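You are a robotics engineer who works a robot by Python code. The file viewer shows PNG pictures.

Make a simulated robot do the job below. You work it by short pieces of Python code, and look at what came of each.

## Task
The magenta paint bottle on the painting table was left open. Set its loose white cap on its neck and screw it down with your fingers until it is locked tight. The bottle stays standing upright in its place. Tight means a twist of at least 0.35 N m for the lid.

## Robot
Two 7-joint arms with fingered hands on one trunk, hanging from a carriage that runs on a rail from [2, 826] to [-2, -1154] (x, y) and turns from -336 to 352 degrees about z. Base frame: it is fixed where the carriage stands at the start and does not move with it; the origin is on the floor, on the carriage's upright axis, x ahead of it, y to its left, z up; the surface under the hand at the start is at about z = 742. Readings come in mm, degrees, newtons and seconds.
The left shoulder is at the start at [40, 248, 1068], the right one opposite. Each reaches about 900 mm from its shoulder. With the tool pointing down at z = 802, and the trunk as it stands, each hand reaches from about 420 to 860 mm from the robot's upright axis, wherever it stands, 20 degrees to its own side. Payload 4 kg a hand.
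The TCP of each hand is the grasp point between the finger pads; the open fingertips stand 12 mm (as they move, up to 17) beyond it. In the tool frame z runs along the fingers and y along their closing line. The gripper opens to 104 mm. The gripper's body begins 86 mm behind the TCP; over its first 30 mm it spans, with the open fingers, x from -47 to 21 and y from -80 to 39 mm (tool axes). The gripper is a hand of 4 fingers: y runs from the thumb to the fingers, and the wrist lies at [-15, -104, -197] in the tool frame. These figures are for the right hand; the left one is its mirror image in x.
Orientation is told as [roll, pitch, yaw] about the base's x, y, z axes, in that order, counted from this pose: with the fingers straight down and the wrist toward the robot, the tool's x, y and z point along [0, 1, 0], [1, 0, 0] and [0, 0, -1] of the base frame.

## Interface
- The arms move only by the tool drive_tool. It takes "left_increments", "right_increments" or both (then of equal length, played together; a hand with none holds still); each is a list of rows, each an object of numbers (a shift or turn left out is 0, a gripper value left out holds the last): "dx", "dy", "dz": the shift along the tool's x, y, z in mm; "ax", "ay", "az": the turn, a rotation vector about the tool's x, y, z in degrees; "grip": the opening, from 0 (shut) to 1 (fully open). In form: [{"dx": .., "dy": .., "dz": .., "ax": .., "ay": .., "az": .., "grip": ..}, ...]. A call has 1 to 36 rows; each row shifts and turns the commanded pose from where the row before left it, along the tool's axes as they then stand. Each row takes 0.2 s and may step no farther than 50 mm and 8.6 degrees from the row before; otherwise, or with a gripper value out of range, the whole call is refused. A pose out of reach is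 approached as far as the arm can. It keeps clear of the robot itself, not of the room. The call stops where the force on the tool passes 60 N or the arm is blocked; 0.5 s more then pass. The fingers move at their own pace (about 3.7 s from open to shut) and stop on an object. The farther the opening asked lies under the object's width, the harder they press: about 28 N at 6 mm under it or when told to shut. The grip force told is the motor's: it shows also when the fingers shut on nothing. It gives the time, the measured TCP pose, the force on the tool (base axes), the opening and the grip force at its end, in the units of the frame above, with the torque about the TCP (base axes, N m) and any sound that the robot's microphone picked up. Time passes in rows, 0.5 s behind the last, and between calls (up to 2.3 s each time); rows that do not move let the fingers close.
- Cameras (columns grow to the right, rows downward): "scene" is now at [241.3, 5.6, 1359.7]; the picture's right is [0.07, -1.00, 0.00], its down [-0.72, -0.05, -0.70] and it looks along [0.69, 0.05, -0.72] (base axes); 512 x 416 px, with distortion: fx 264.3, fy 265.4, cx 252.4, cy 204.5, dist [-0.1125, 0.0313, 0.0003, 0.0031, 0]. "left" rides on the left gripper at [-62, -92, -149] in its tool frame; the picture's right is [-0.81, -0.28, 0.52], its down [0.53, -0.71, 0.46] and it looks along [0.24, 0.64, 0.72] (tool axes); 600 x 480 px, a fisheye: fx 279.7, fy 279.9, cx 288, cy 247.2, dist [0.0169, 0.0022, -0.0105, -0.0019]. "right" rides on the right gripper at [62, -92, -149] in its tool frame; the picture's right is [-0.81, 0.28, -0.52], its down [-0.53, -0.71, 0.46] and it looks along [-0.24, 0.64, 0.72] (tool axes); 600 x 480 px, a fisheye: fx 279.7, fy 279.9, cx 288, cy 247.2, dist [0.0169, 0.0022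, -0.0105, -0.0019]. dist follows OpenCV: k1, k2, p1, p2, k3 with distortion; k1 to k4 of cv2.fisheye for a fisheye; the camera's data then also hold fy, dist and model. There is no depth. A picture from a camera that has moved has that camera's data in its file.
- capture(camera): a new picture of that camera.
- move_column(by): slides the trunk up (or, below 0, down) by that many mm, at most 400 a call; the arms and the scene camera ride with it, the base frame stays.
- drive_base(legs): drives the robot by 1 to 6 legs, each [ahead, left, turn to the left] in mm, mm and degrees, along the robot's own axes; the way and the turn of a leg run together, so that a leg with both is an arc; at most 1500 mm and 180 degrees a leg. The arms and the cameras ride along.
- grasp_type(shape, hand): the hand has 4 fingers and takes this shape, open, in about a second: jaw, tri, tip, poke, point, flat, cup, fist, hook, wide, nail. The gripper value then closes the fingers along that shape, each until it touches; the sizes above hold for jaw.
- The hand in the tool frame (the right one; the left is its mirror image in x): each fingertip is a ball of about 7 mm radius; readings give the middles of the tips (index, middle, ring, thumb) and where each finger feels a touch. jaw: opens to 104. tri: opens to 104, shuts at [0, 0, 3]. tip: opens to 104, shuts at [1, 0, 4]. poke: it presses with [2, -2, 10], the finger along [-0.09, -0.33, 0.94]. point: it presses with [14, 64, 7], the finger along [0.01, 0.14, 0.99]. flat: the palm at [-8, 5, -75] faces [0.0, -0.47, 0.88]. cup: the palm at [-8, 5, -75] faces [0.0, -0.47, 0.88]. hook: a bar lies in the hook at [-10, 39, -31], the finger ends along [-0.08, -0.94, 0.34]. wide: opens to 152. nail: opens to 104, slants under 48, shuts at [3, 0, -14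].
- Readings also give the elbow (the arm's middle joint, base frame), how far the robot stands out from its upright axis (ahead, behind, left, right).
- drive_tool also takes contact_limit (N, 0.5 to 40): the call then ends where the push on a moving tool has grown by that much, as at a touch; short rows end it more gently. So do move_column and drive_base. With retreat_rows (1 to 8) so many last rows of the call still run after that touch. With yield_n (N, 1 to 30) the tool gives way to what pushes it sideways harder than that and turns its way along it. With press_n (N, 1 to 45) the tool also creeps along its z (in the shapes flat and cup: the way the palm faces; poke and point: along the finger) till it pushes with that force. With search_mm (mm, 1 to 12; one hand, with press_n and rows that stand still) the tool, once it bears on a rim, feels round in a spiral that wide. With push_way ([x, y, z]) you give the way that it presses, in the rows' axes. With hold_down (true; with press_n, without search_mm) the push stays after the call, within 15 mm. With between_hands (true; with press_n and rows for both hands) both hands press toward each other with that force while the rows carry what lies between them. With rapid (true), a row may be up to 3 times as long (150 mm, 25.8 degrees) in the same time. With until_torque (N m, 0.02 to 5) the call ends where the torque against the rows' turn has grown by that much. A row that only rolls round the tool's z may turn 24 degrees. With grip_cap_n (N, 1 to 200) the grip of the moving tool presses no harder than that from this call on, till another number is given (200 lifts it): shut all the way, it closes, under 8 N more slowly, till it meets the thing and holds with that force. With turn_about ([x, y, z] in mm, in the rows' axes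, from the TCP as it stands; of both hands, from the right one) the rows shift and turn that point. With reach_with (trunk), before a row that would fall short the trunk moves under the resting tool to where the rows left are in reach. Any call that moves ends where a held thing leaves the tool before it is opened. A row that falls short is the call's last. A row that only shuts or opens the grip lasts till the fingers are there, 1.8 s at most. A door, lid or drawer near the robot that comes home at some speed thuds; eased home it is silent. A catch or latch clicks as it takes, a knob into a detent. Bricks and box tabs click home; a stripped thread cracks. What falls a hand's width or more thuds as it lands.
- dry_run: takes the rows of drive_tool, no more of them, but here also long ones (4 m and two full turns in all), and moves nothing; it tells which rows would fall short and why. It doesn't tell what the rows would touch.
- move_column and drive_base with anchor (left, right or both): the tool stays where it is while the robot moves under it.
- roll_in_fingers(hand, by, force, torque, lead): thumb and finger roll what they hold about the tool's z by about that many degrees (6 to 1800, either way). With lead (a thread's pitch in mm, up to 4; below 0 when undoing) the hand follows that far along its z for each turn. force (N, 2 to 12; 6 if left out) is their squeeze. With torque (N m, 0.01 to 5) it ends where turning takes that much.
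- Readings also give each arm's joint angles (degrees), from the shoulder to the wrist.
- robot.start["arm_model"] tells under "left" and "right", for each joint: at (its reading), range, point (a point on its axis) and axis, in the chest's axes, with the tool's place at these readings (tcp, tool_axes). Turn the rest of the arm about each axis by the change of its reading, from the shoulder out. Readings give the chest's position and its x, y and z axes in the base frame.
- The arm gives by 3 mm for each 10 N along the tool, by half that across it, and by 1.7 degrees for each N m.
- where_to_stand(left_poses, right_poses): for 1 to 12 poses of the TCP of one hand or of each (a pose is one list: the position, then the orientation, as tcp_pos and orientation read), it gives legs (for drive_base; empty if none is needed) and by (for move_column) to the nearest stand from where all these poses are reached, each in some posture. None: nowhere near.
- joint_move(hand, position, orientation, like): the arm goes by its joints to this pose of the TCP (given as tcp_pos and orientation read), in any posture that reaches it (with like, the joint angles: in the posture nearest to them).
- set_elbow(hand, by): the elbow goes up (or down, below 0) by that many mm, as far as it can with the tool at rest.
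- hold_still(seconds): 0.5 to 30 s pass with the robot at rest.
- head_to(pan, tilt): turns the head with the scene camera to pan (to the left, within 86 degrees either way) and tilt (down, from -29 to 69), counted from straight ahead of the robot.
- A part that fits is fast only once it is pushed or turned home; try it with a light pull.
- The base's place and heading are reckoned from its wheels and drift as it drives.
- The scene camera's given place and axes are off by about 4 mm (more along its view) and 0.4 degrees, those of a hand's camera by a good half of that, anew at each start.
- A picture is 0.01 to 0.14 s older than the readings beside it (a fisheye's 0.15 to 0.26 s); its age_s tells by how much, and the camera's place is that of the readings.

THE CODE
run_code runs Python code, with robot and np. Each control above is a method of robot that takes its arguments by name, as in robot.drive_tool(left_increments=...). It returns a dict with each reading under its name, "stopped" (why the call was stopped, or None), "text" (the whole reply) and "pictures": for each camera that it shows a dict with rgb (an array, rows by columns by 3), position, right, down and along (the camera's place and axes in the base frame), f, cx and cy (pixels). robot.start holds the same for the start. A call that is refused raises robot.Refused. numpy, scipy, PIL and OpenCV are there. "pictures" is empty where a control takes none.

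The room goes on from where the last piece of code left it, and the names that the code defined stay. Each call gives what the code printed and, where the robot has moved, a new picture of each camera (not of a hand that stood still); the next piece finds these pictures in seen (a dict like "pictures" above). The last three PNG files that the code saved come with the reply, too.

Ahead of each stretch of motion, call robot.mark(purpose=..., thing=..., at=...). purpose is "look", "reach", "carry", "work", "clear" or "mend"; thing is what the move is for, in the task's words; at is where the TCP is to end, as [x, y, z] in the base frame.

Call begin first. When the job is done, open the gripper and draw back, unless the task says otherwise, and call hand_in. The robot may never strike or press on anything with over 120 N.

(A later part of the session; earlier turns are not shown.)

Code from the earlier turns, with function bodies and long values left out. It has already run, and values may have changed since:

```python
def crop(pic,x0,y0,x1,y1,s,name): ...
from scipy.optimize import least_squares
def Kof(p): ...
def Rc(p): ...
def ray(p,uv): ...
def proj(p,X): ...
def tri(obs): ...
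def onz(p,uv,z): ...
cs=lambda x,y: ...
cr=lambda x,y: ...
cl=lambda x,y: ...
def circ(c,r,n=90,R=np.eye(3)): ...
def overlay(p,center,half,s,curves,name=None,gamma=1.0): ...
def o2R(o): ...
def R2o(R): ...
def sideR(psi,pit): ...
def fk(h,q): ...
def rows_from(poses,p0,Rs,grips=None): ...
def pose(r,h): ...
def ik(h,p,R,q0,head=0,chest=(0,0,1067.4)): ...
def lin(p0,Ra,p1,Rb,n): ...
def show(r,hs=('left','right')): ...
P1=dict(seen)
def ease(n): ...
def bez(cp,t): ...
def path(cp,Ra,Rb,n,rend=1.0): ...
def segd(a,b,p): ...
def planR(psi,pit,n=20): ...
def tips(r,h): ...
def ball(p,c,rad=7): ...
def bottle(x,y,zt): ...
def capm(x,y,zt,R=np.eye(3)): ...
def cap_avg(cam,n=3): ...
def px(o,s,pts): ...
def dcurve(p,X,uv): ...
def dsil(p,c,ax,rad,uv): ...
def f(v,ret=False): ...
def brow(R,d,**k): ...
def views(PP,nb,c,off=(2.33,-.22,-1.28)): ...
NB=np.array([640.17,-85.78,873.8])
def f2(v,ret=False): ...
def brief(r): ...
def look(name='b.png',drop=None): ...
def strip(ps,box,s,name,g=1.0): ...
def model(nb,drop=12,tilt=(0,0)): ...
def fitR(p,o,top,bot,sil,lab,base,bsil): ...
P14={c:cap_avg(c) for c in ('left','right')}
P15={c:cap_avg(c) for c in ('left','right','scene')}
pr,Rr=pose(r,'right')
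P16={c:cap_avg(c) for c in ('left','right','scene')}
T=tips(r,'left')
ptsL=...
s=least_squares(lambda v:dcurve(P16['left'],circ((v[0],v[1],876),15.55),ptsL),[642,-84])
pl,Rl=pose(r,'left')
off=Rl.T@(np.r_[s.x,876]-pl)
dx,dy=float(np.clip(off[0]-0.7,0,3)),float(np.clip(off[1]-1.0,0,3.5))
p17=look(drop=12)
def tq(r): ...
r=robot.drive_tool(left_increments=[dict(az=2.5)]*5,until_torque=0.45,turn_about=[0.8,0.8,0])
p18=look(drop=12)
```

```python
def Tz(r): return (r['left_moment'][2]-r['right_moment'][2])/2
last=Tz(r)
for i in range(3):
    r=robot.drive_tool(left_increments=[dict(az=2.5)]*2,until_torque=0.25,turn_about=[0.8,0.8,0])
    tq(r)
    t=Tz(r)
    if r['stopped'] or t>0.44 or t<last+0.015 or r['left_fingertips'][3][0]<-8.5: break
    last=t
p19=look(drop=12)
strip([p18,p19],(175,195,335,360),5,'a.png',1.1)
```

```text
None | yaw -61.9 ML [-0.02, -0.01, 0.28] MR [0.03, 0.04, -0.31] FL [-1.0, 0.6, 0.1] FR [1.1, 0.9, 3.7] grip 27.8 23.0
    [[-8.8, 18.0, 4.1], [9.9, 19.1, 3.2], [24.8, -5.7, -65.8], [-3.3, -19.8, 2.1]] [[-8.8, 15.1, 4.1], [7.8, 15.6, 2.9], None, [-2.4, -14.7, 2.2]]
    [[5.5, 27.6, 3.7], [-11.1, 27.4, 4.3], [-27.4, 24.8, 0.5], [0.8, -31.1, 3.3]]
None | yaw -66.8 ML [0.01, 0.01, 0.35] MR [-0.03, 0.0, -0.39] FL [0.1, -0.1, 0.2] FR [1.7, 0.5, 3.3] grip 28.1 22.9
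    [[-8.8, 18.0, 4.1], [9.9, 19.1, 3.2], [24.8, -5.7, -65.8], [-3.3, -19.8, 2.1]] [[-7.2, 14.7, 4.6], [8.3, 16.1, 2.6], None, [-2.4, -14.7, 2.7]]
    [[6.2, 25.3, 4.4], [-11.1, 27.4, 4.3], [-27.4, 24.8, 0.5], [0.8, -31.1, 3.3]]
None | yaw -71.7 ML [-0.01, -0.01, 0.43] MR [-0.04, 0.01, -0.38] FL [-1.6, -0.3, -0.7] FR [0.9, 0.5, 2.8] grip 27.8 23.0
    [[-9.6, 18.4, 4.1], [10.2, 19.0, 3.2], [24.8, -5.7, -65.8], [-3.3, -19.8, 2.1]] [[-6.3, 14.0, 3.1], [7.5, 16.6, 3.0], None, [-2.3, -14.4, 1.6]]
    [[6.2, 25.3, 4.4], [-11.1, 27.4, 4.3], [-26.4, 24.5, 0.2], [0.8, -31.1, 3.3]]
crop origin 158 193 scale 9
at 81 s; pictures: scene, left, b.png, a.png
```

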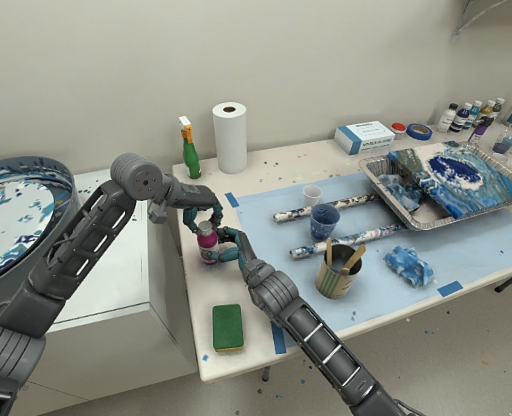

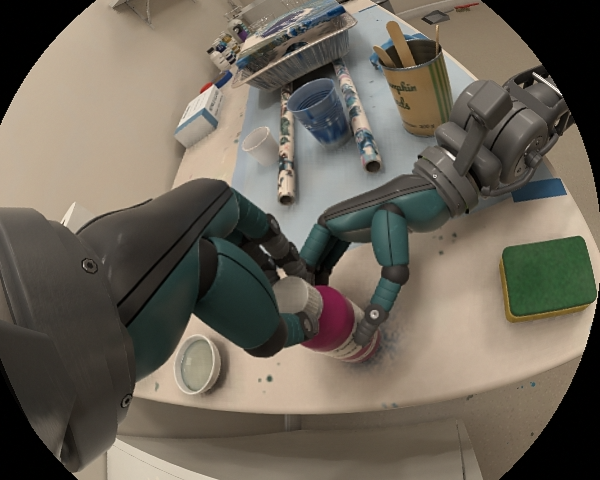

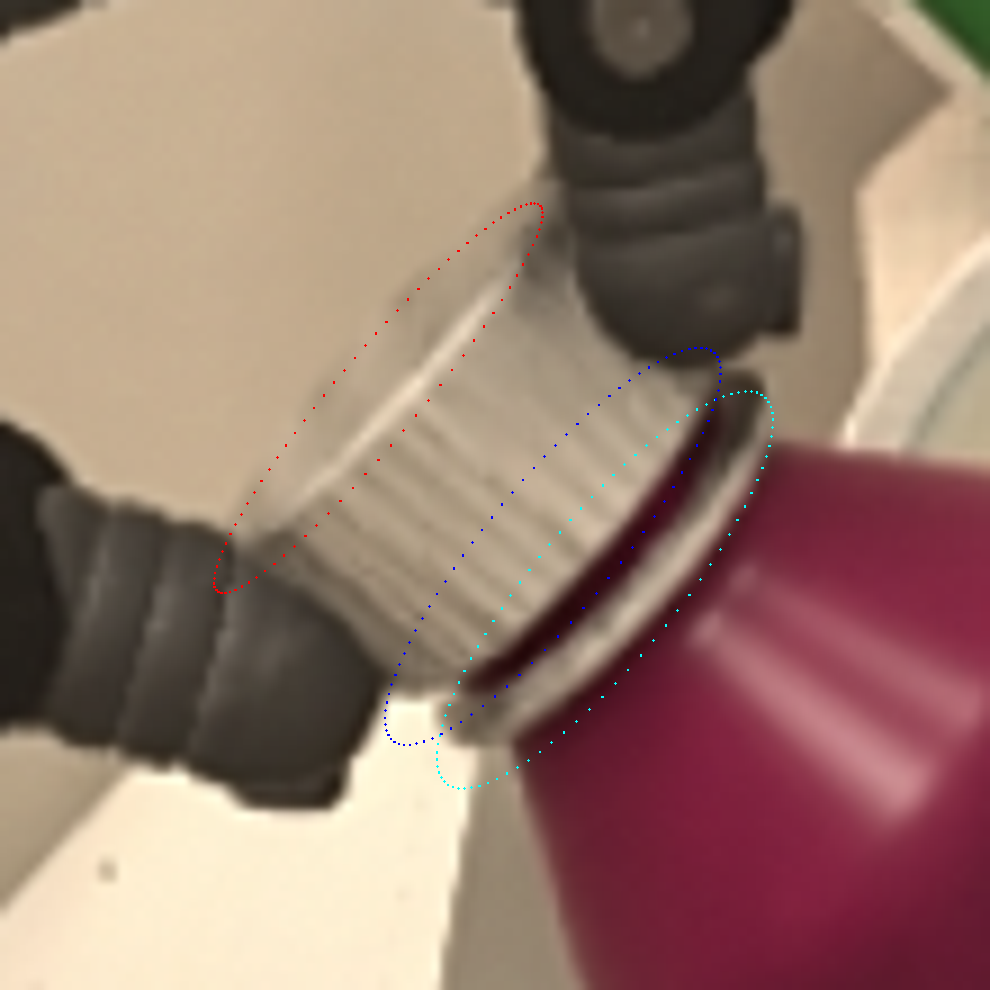

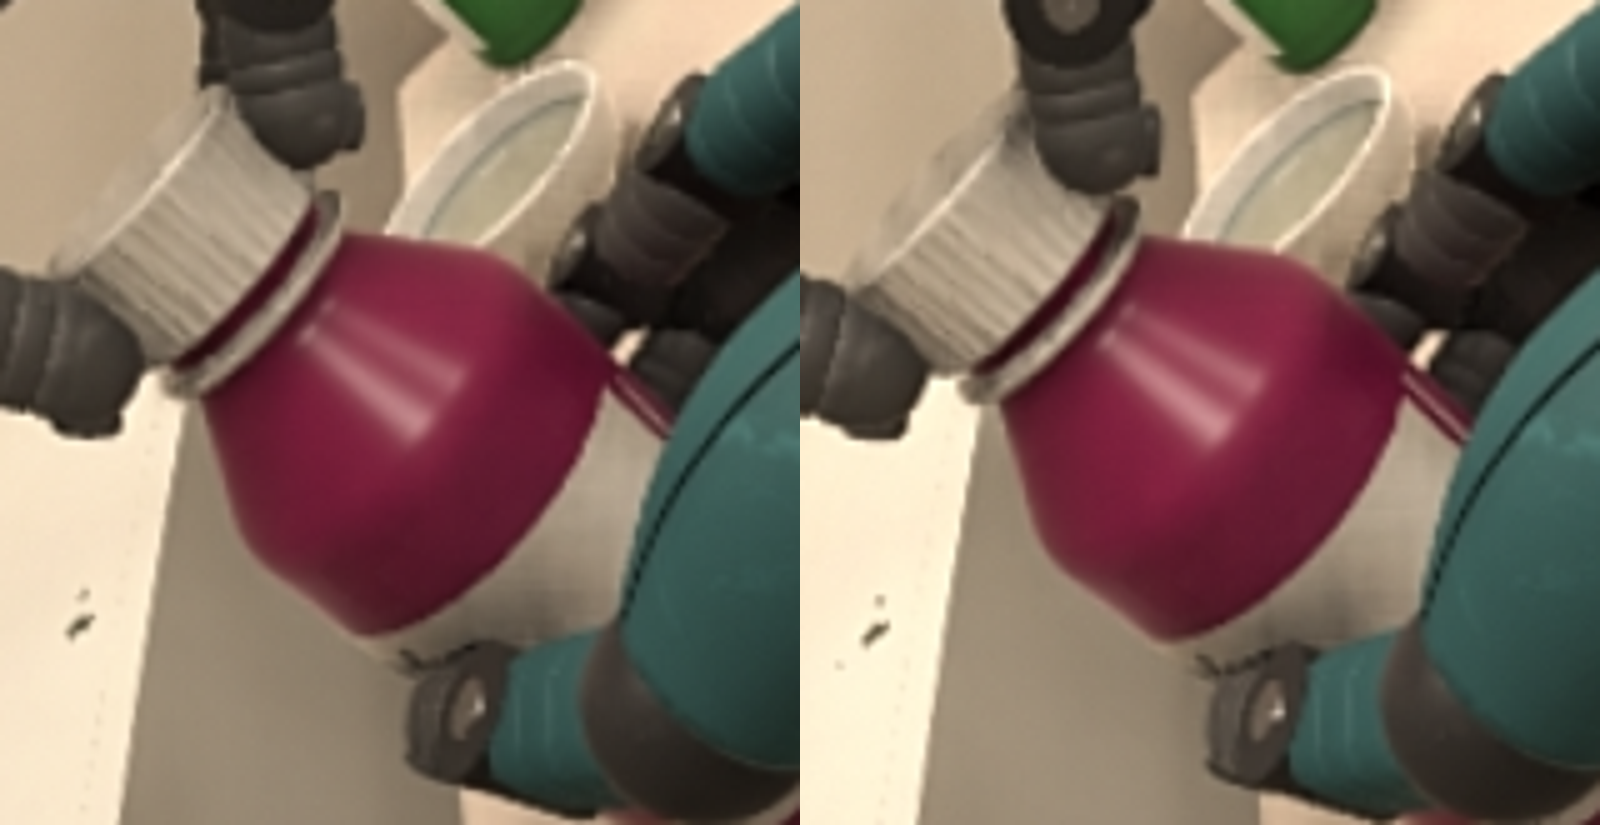

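```python
r=robot.drive_tool(left_increments=[dict(az=2.4)]*3+[{},{}],until_torque=0.2,turn_about=[0.8,0.8,0])
tq(r);brief(r)
p20=look(drop=12)
strip([p19,p20],(175,195,335,360),5,'a.png',1.1)
```

```text
None | yaw -78.9 ML [-0.02, -0.04, 0.46] MR [-0.05, 0.01, -0.47] FL [-2.6, -1.3, 0.2] FR [2.5, 1.5, 3.6] grip 27.8 22.3
    [[-8.7, 17.5, 4.2], [7.6, 20.2, 3.4], [24.8, -5.7, -65.8], [-3.3, -19.8, 2.1]] [[-6.1, 14.3, 3.8], [7.2, 16.1, 2.5], None, [-2.1, -15.1, 1.7]]
    [[6.2, 25.3, 4.4], [-10.2, 27.4, 4.2], [-26.4, 24.5, 0.2], [0.8, -31.1, 3.3]]
stopped: None
clock: 82.4
left_tcp_pos: [643.8, -83.2, 872.6]
left_orientation: [0.2, -0.2, -78.9]
left_force: [-2.6, -1.3, 0.2]
left_mean force: [-1.85, -1.06, 0.25]
left_moment: [-0.02, -0.04, 0.46]
left_width: 22.3
left_grip_force: 27.8
left_fingertips: [[-8.7, 17.5, 4.2], [7.6, 20.2, 3.4], [24.8, -5.7, -65.8], [-3.3, -19.8, 2.1]]
left_touch: [[-6.1, 14.3, 3.8], [7.2, 16.1, 2.5], -, [-2.1, -15.1, 1.7]]
right_tcp_pos: [644.0, -88.2, 806.0]
right_orientation: [75.7, 0.2, -32.1]
right_force: [2.5, 1.5, 3.6]
right_mean force: [2.03, 1.04, 3.12]
right_moment: [-0.05, 0.01, -0.47]
right_width: 35.3
right_grip_force: 27.2
left joints allow a turn about the tool's z of: [70.0, -180.0]
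crop origin 161 192 scale 9
at 82 s; pictures: scene, left, b.png, a.png
```

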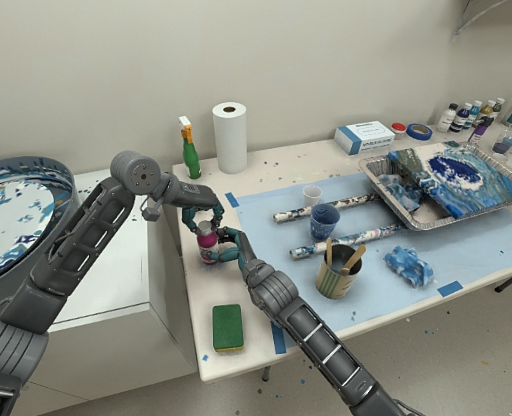

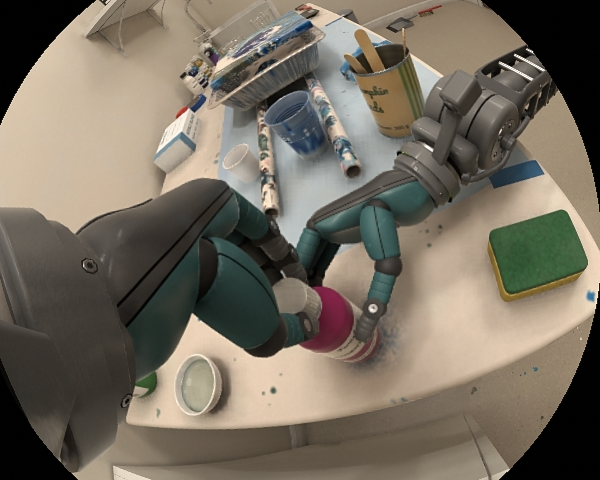

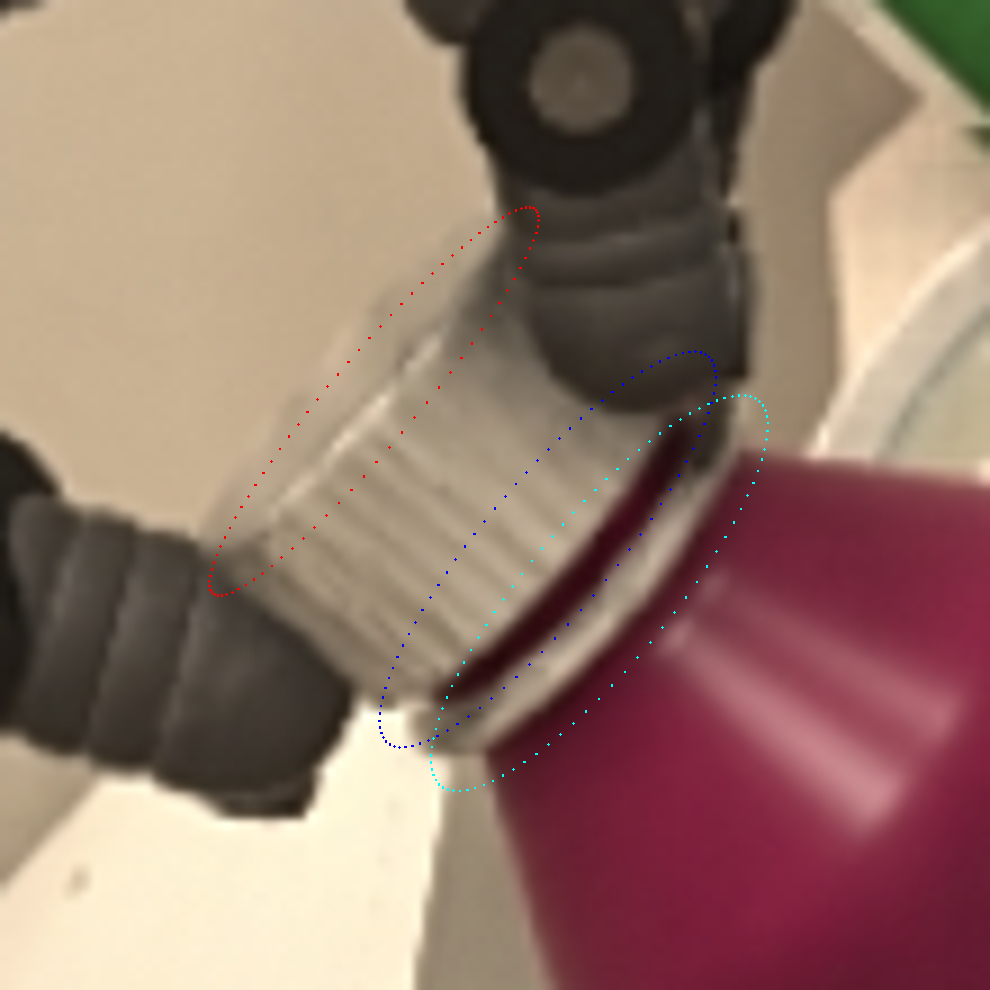

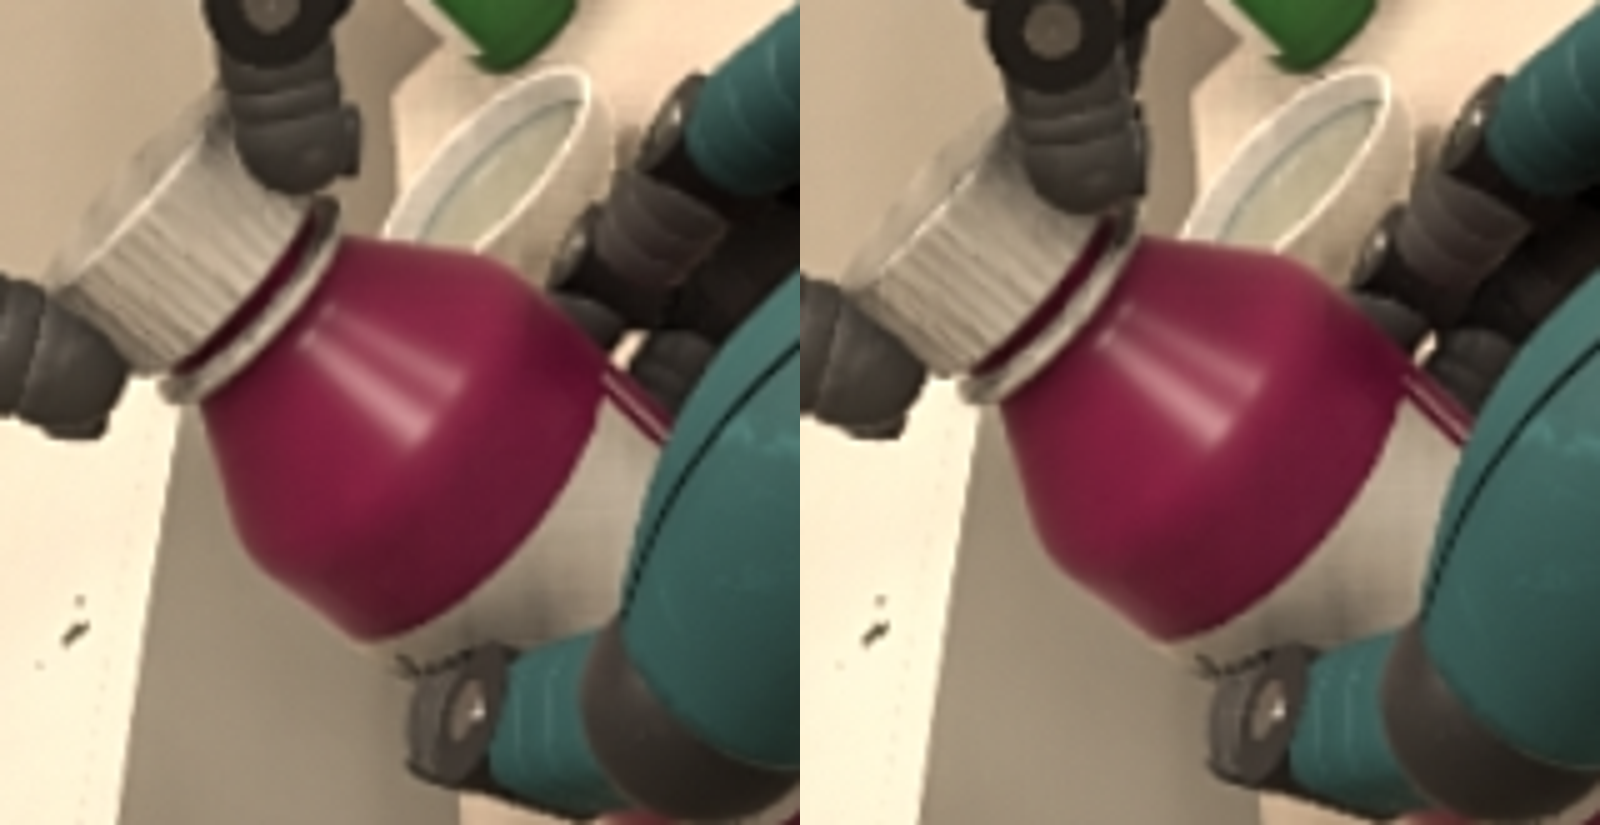

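```python
pl,Rl=pose(r,'left');pr,Rr=pose(r,'right')
endL=np.array([620,-10,1000.])
PL=path([pl,pl+[0,0,70],endL],Rl,o2R([0,0,-65]),12)
rowsL=[dict(grip=0.5)]+rows_from(PL,pl,Rl,[0.8]*12)+[{}]*4
endR=pr-75*Rr[:,2]+[0,0,85]
PR=path([pr,pr-45*Rr[:,2]+[0,0,10],endR],Rr,Rr,9)
rowsR=[{}]*2+[dict(grip=0.9)]*6+rows_from(PR,pr,Rr)
print(len(rowsL),len(rowsR),endR)
robot.mark(purpose='clear',thing='magenta paint bottle and its white cap',at=endL.tolist())
r=robot.drive_tool(left_increments=rowsL,right_increments=rowsR)
brief(r)
```

```text
17 17 [ 605.43 -149.8   909.52]
stopped: None
clock: 87.1
left_tcp_pos: [619.5, -8.9, 1001.1]
left_orientation: [0.1, 0.4, -65.8]
left_force: [0.4, -0.2, -0.4]
left_moment: [0.01, 0.02, 0.02]
left_width: 82.3
left_grip_force: 0.0
left_fingertips: [[-8.3, 47.9, 3.8], [8.5, 48.2, 3.4], [24.9, -7.1, -54.9], [-0.1, -49.9, 3.4]]
right_tcp_pos: [605.9, -149.8, 907.8]
right_orientation: [75.5, 0.2, -31.2]
right_force: [-0.4, -1.5, 0.8]
right_moment: [0.03, -0.01, 0.02]
right_width: 91.7
right_grip_force: 0.0
left joints allow a turn about the tool's z of: [90.0, -180.0]
at 87 s; pictures: scene, right, left
```

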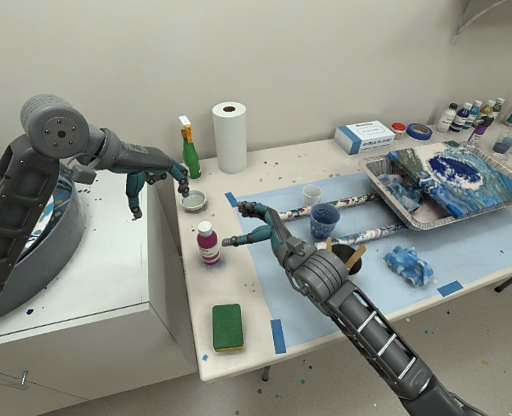

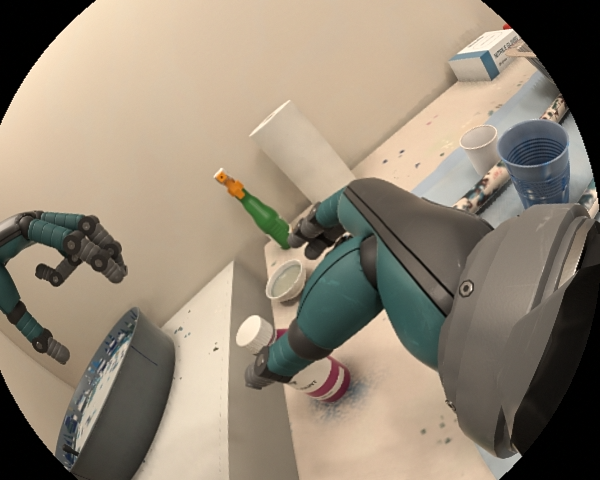

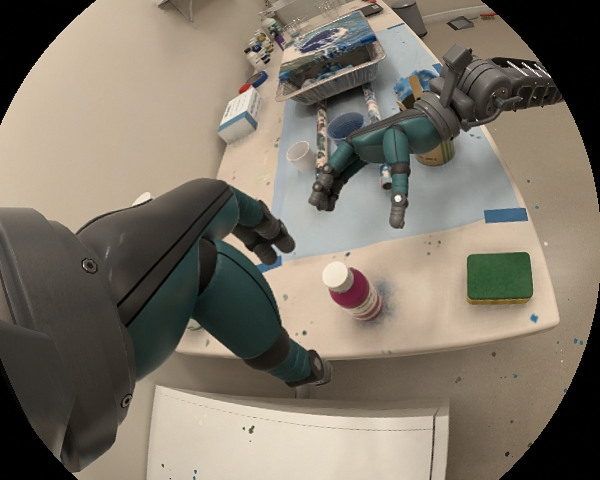

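```python
PF={c:cap_avg(c) for c in ('left','right','scene')}
strip([P1['scene'],PF['scene']],(175,210,245,280),10,'a.png')
overlay(PF['left'],(641,-85,830),48,9,model((641.5,-85.5,872.7)),'b.png',0.9)
strip([P1['scene'],PF['scene']],(160,90,460,390),3,'c.png')
```

```text
crop origin 300 237 scale 9
at 87 s; pictures: a.png, b.png, c.png
```

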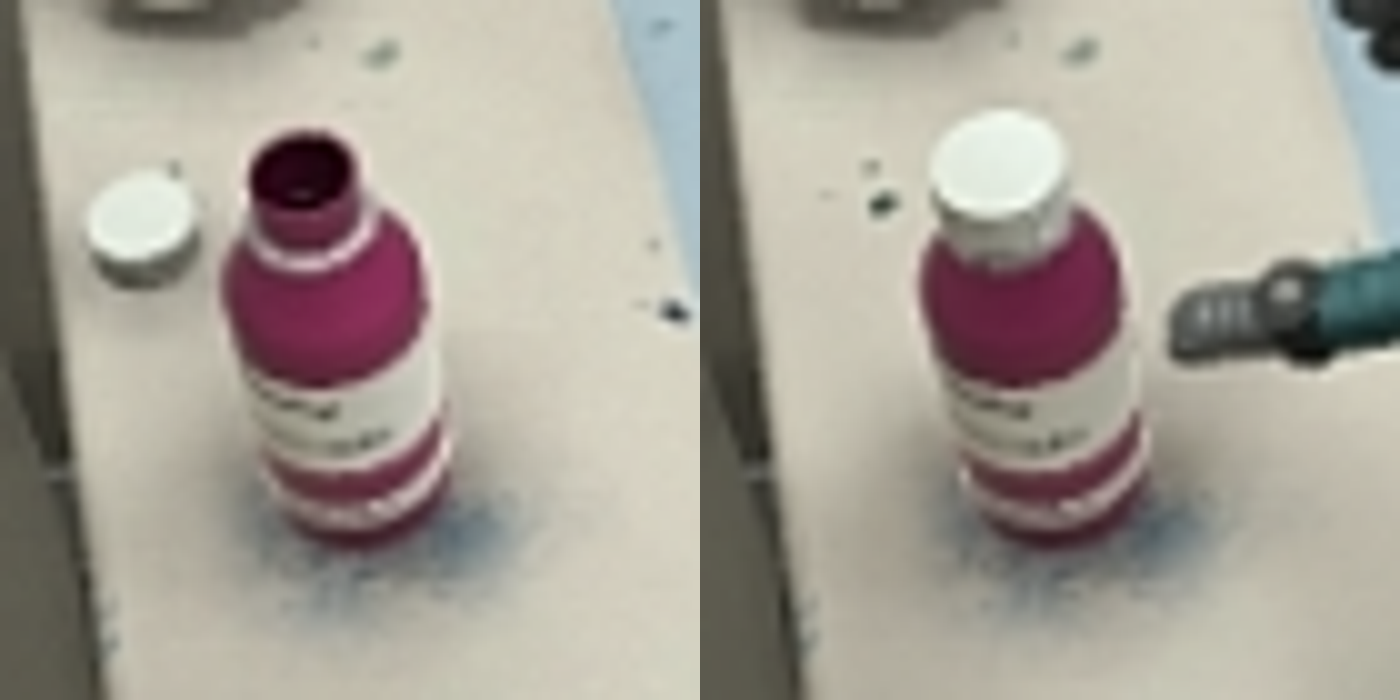

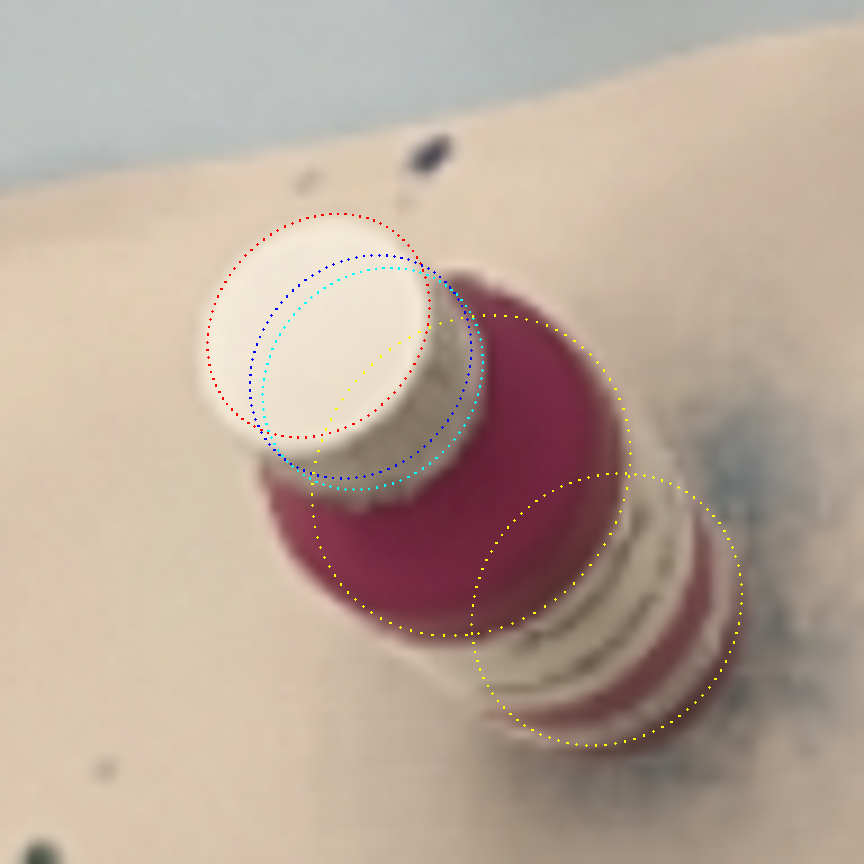

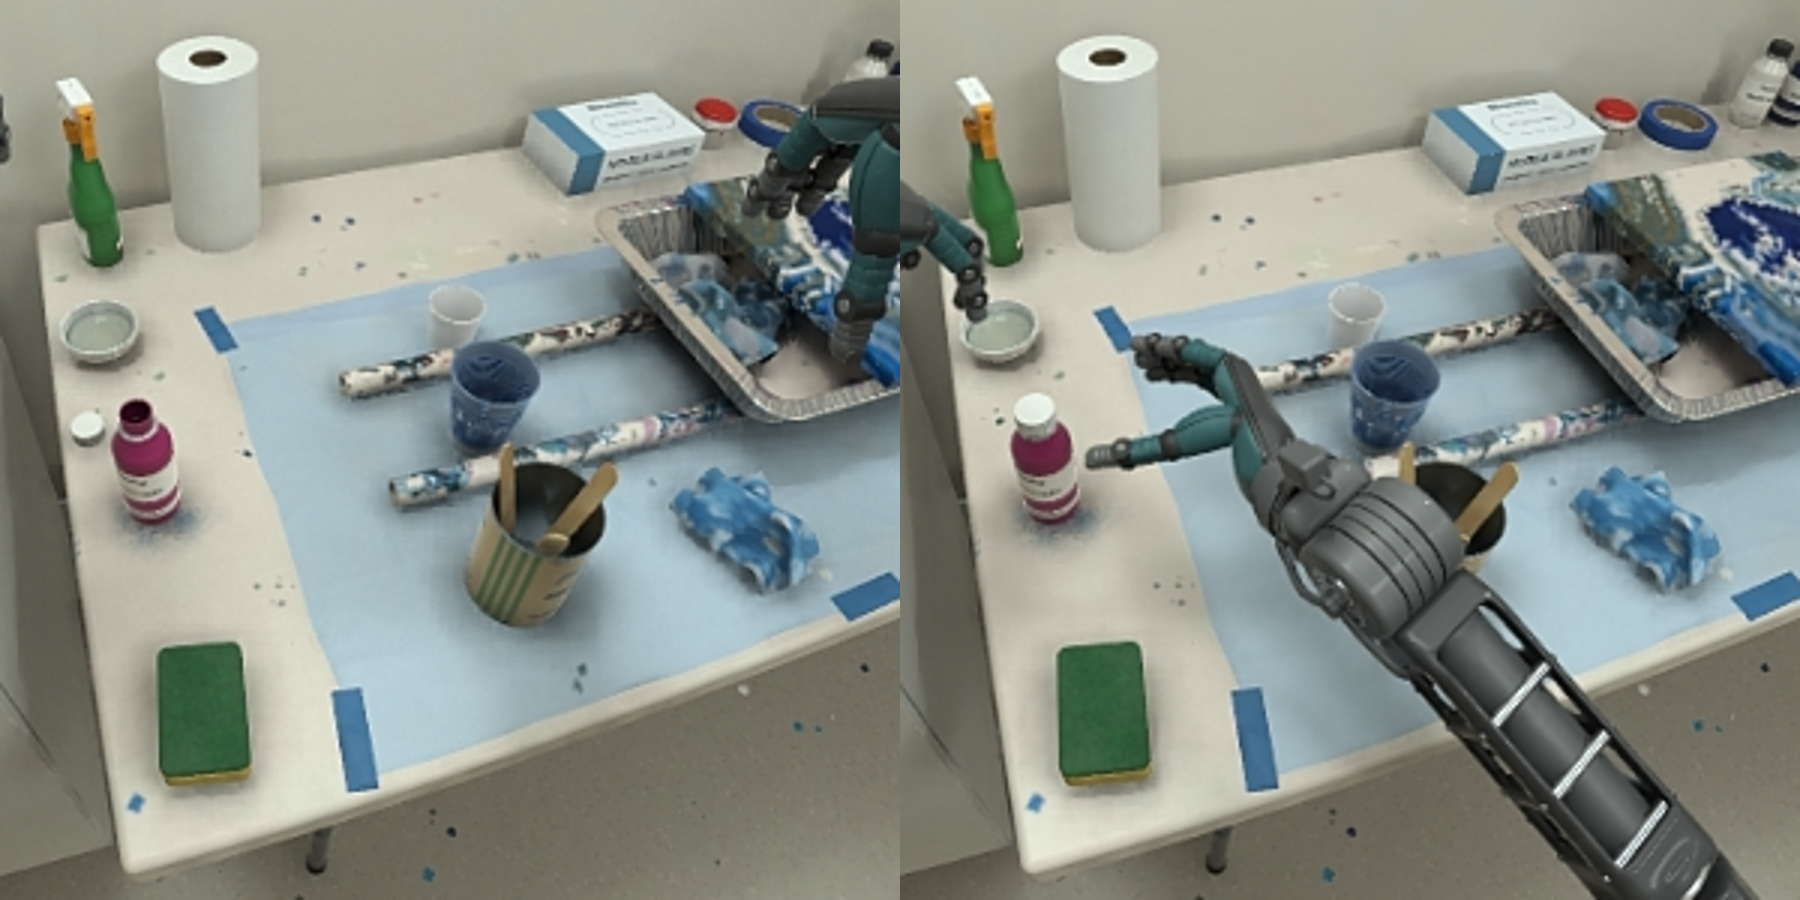

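Request:
hand_in()

```text
Handed in.
```

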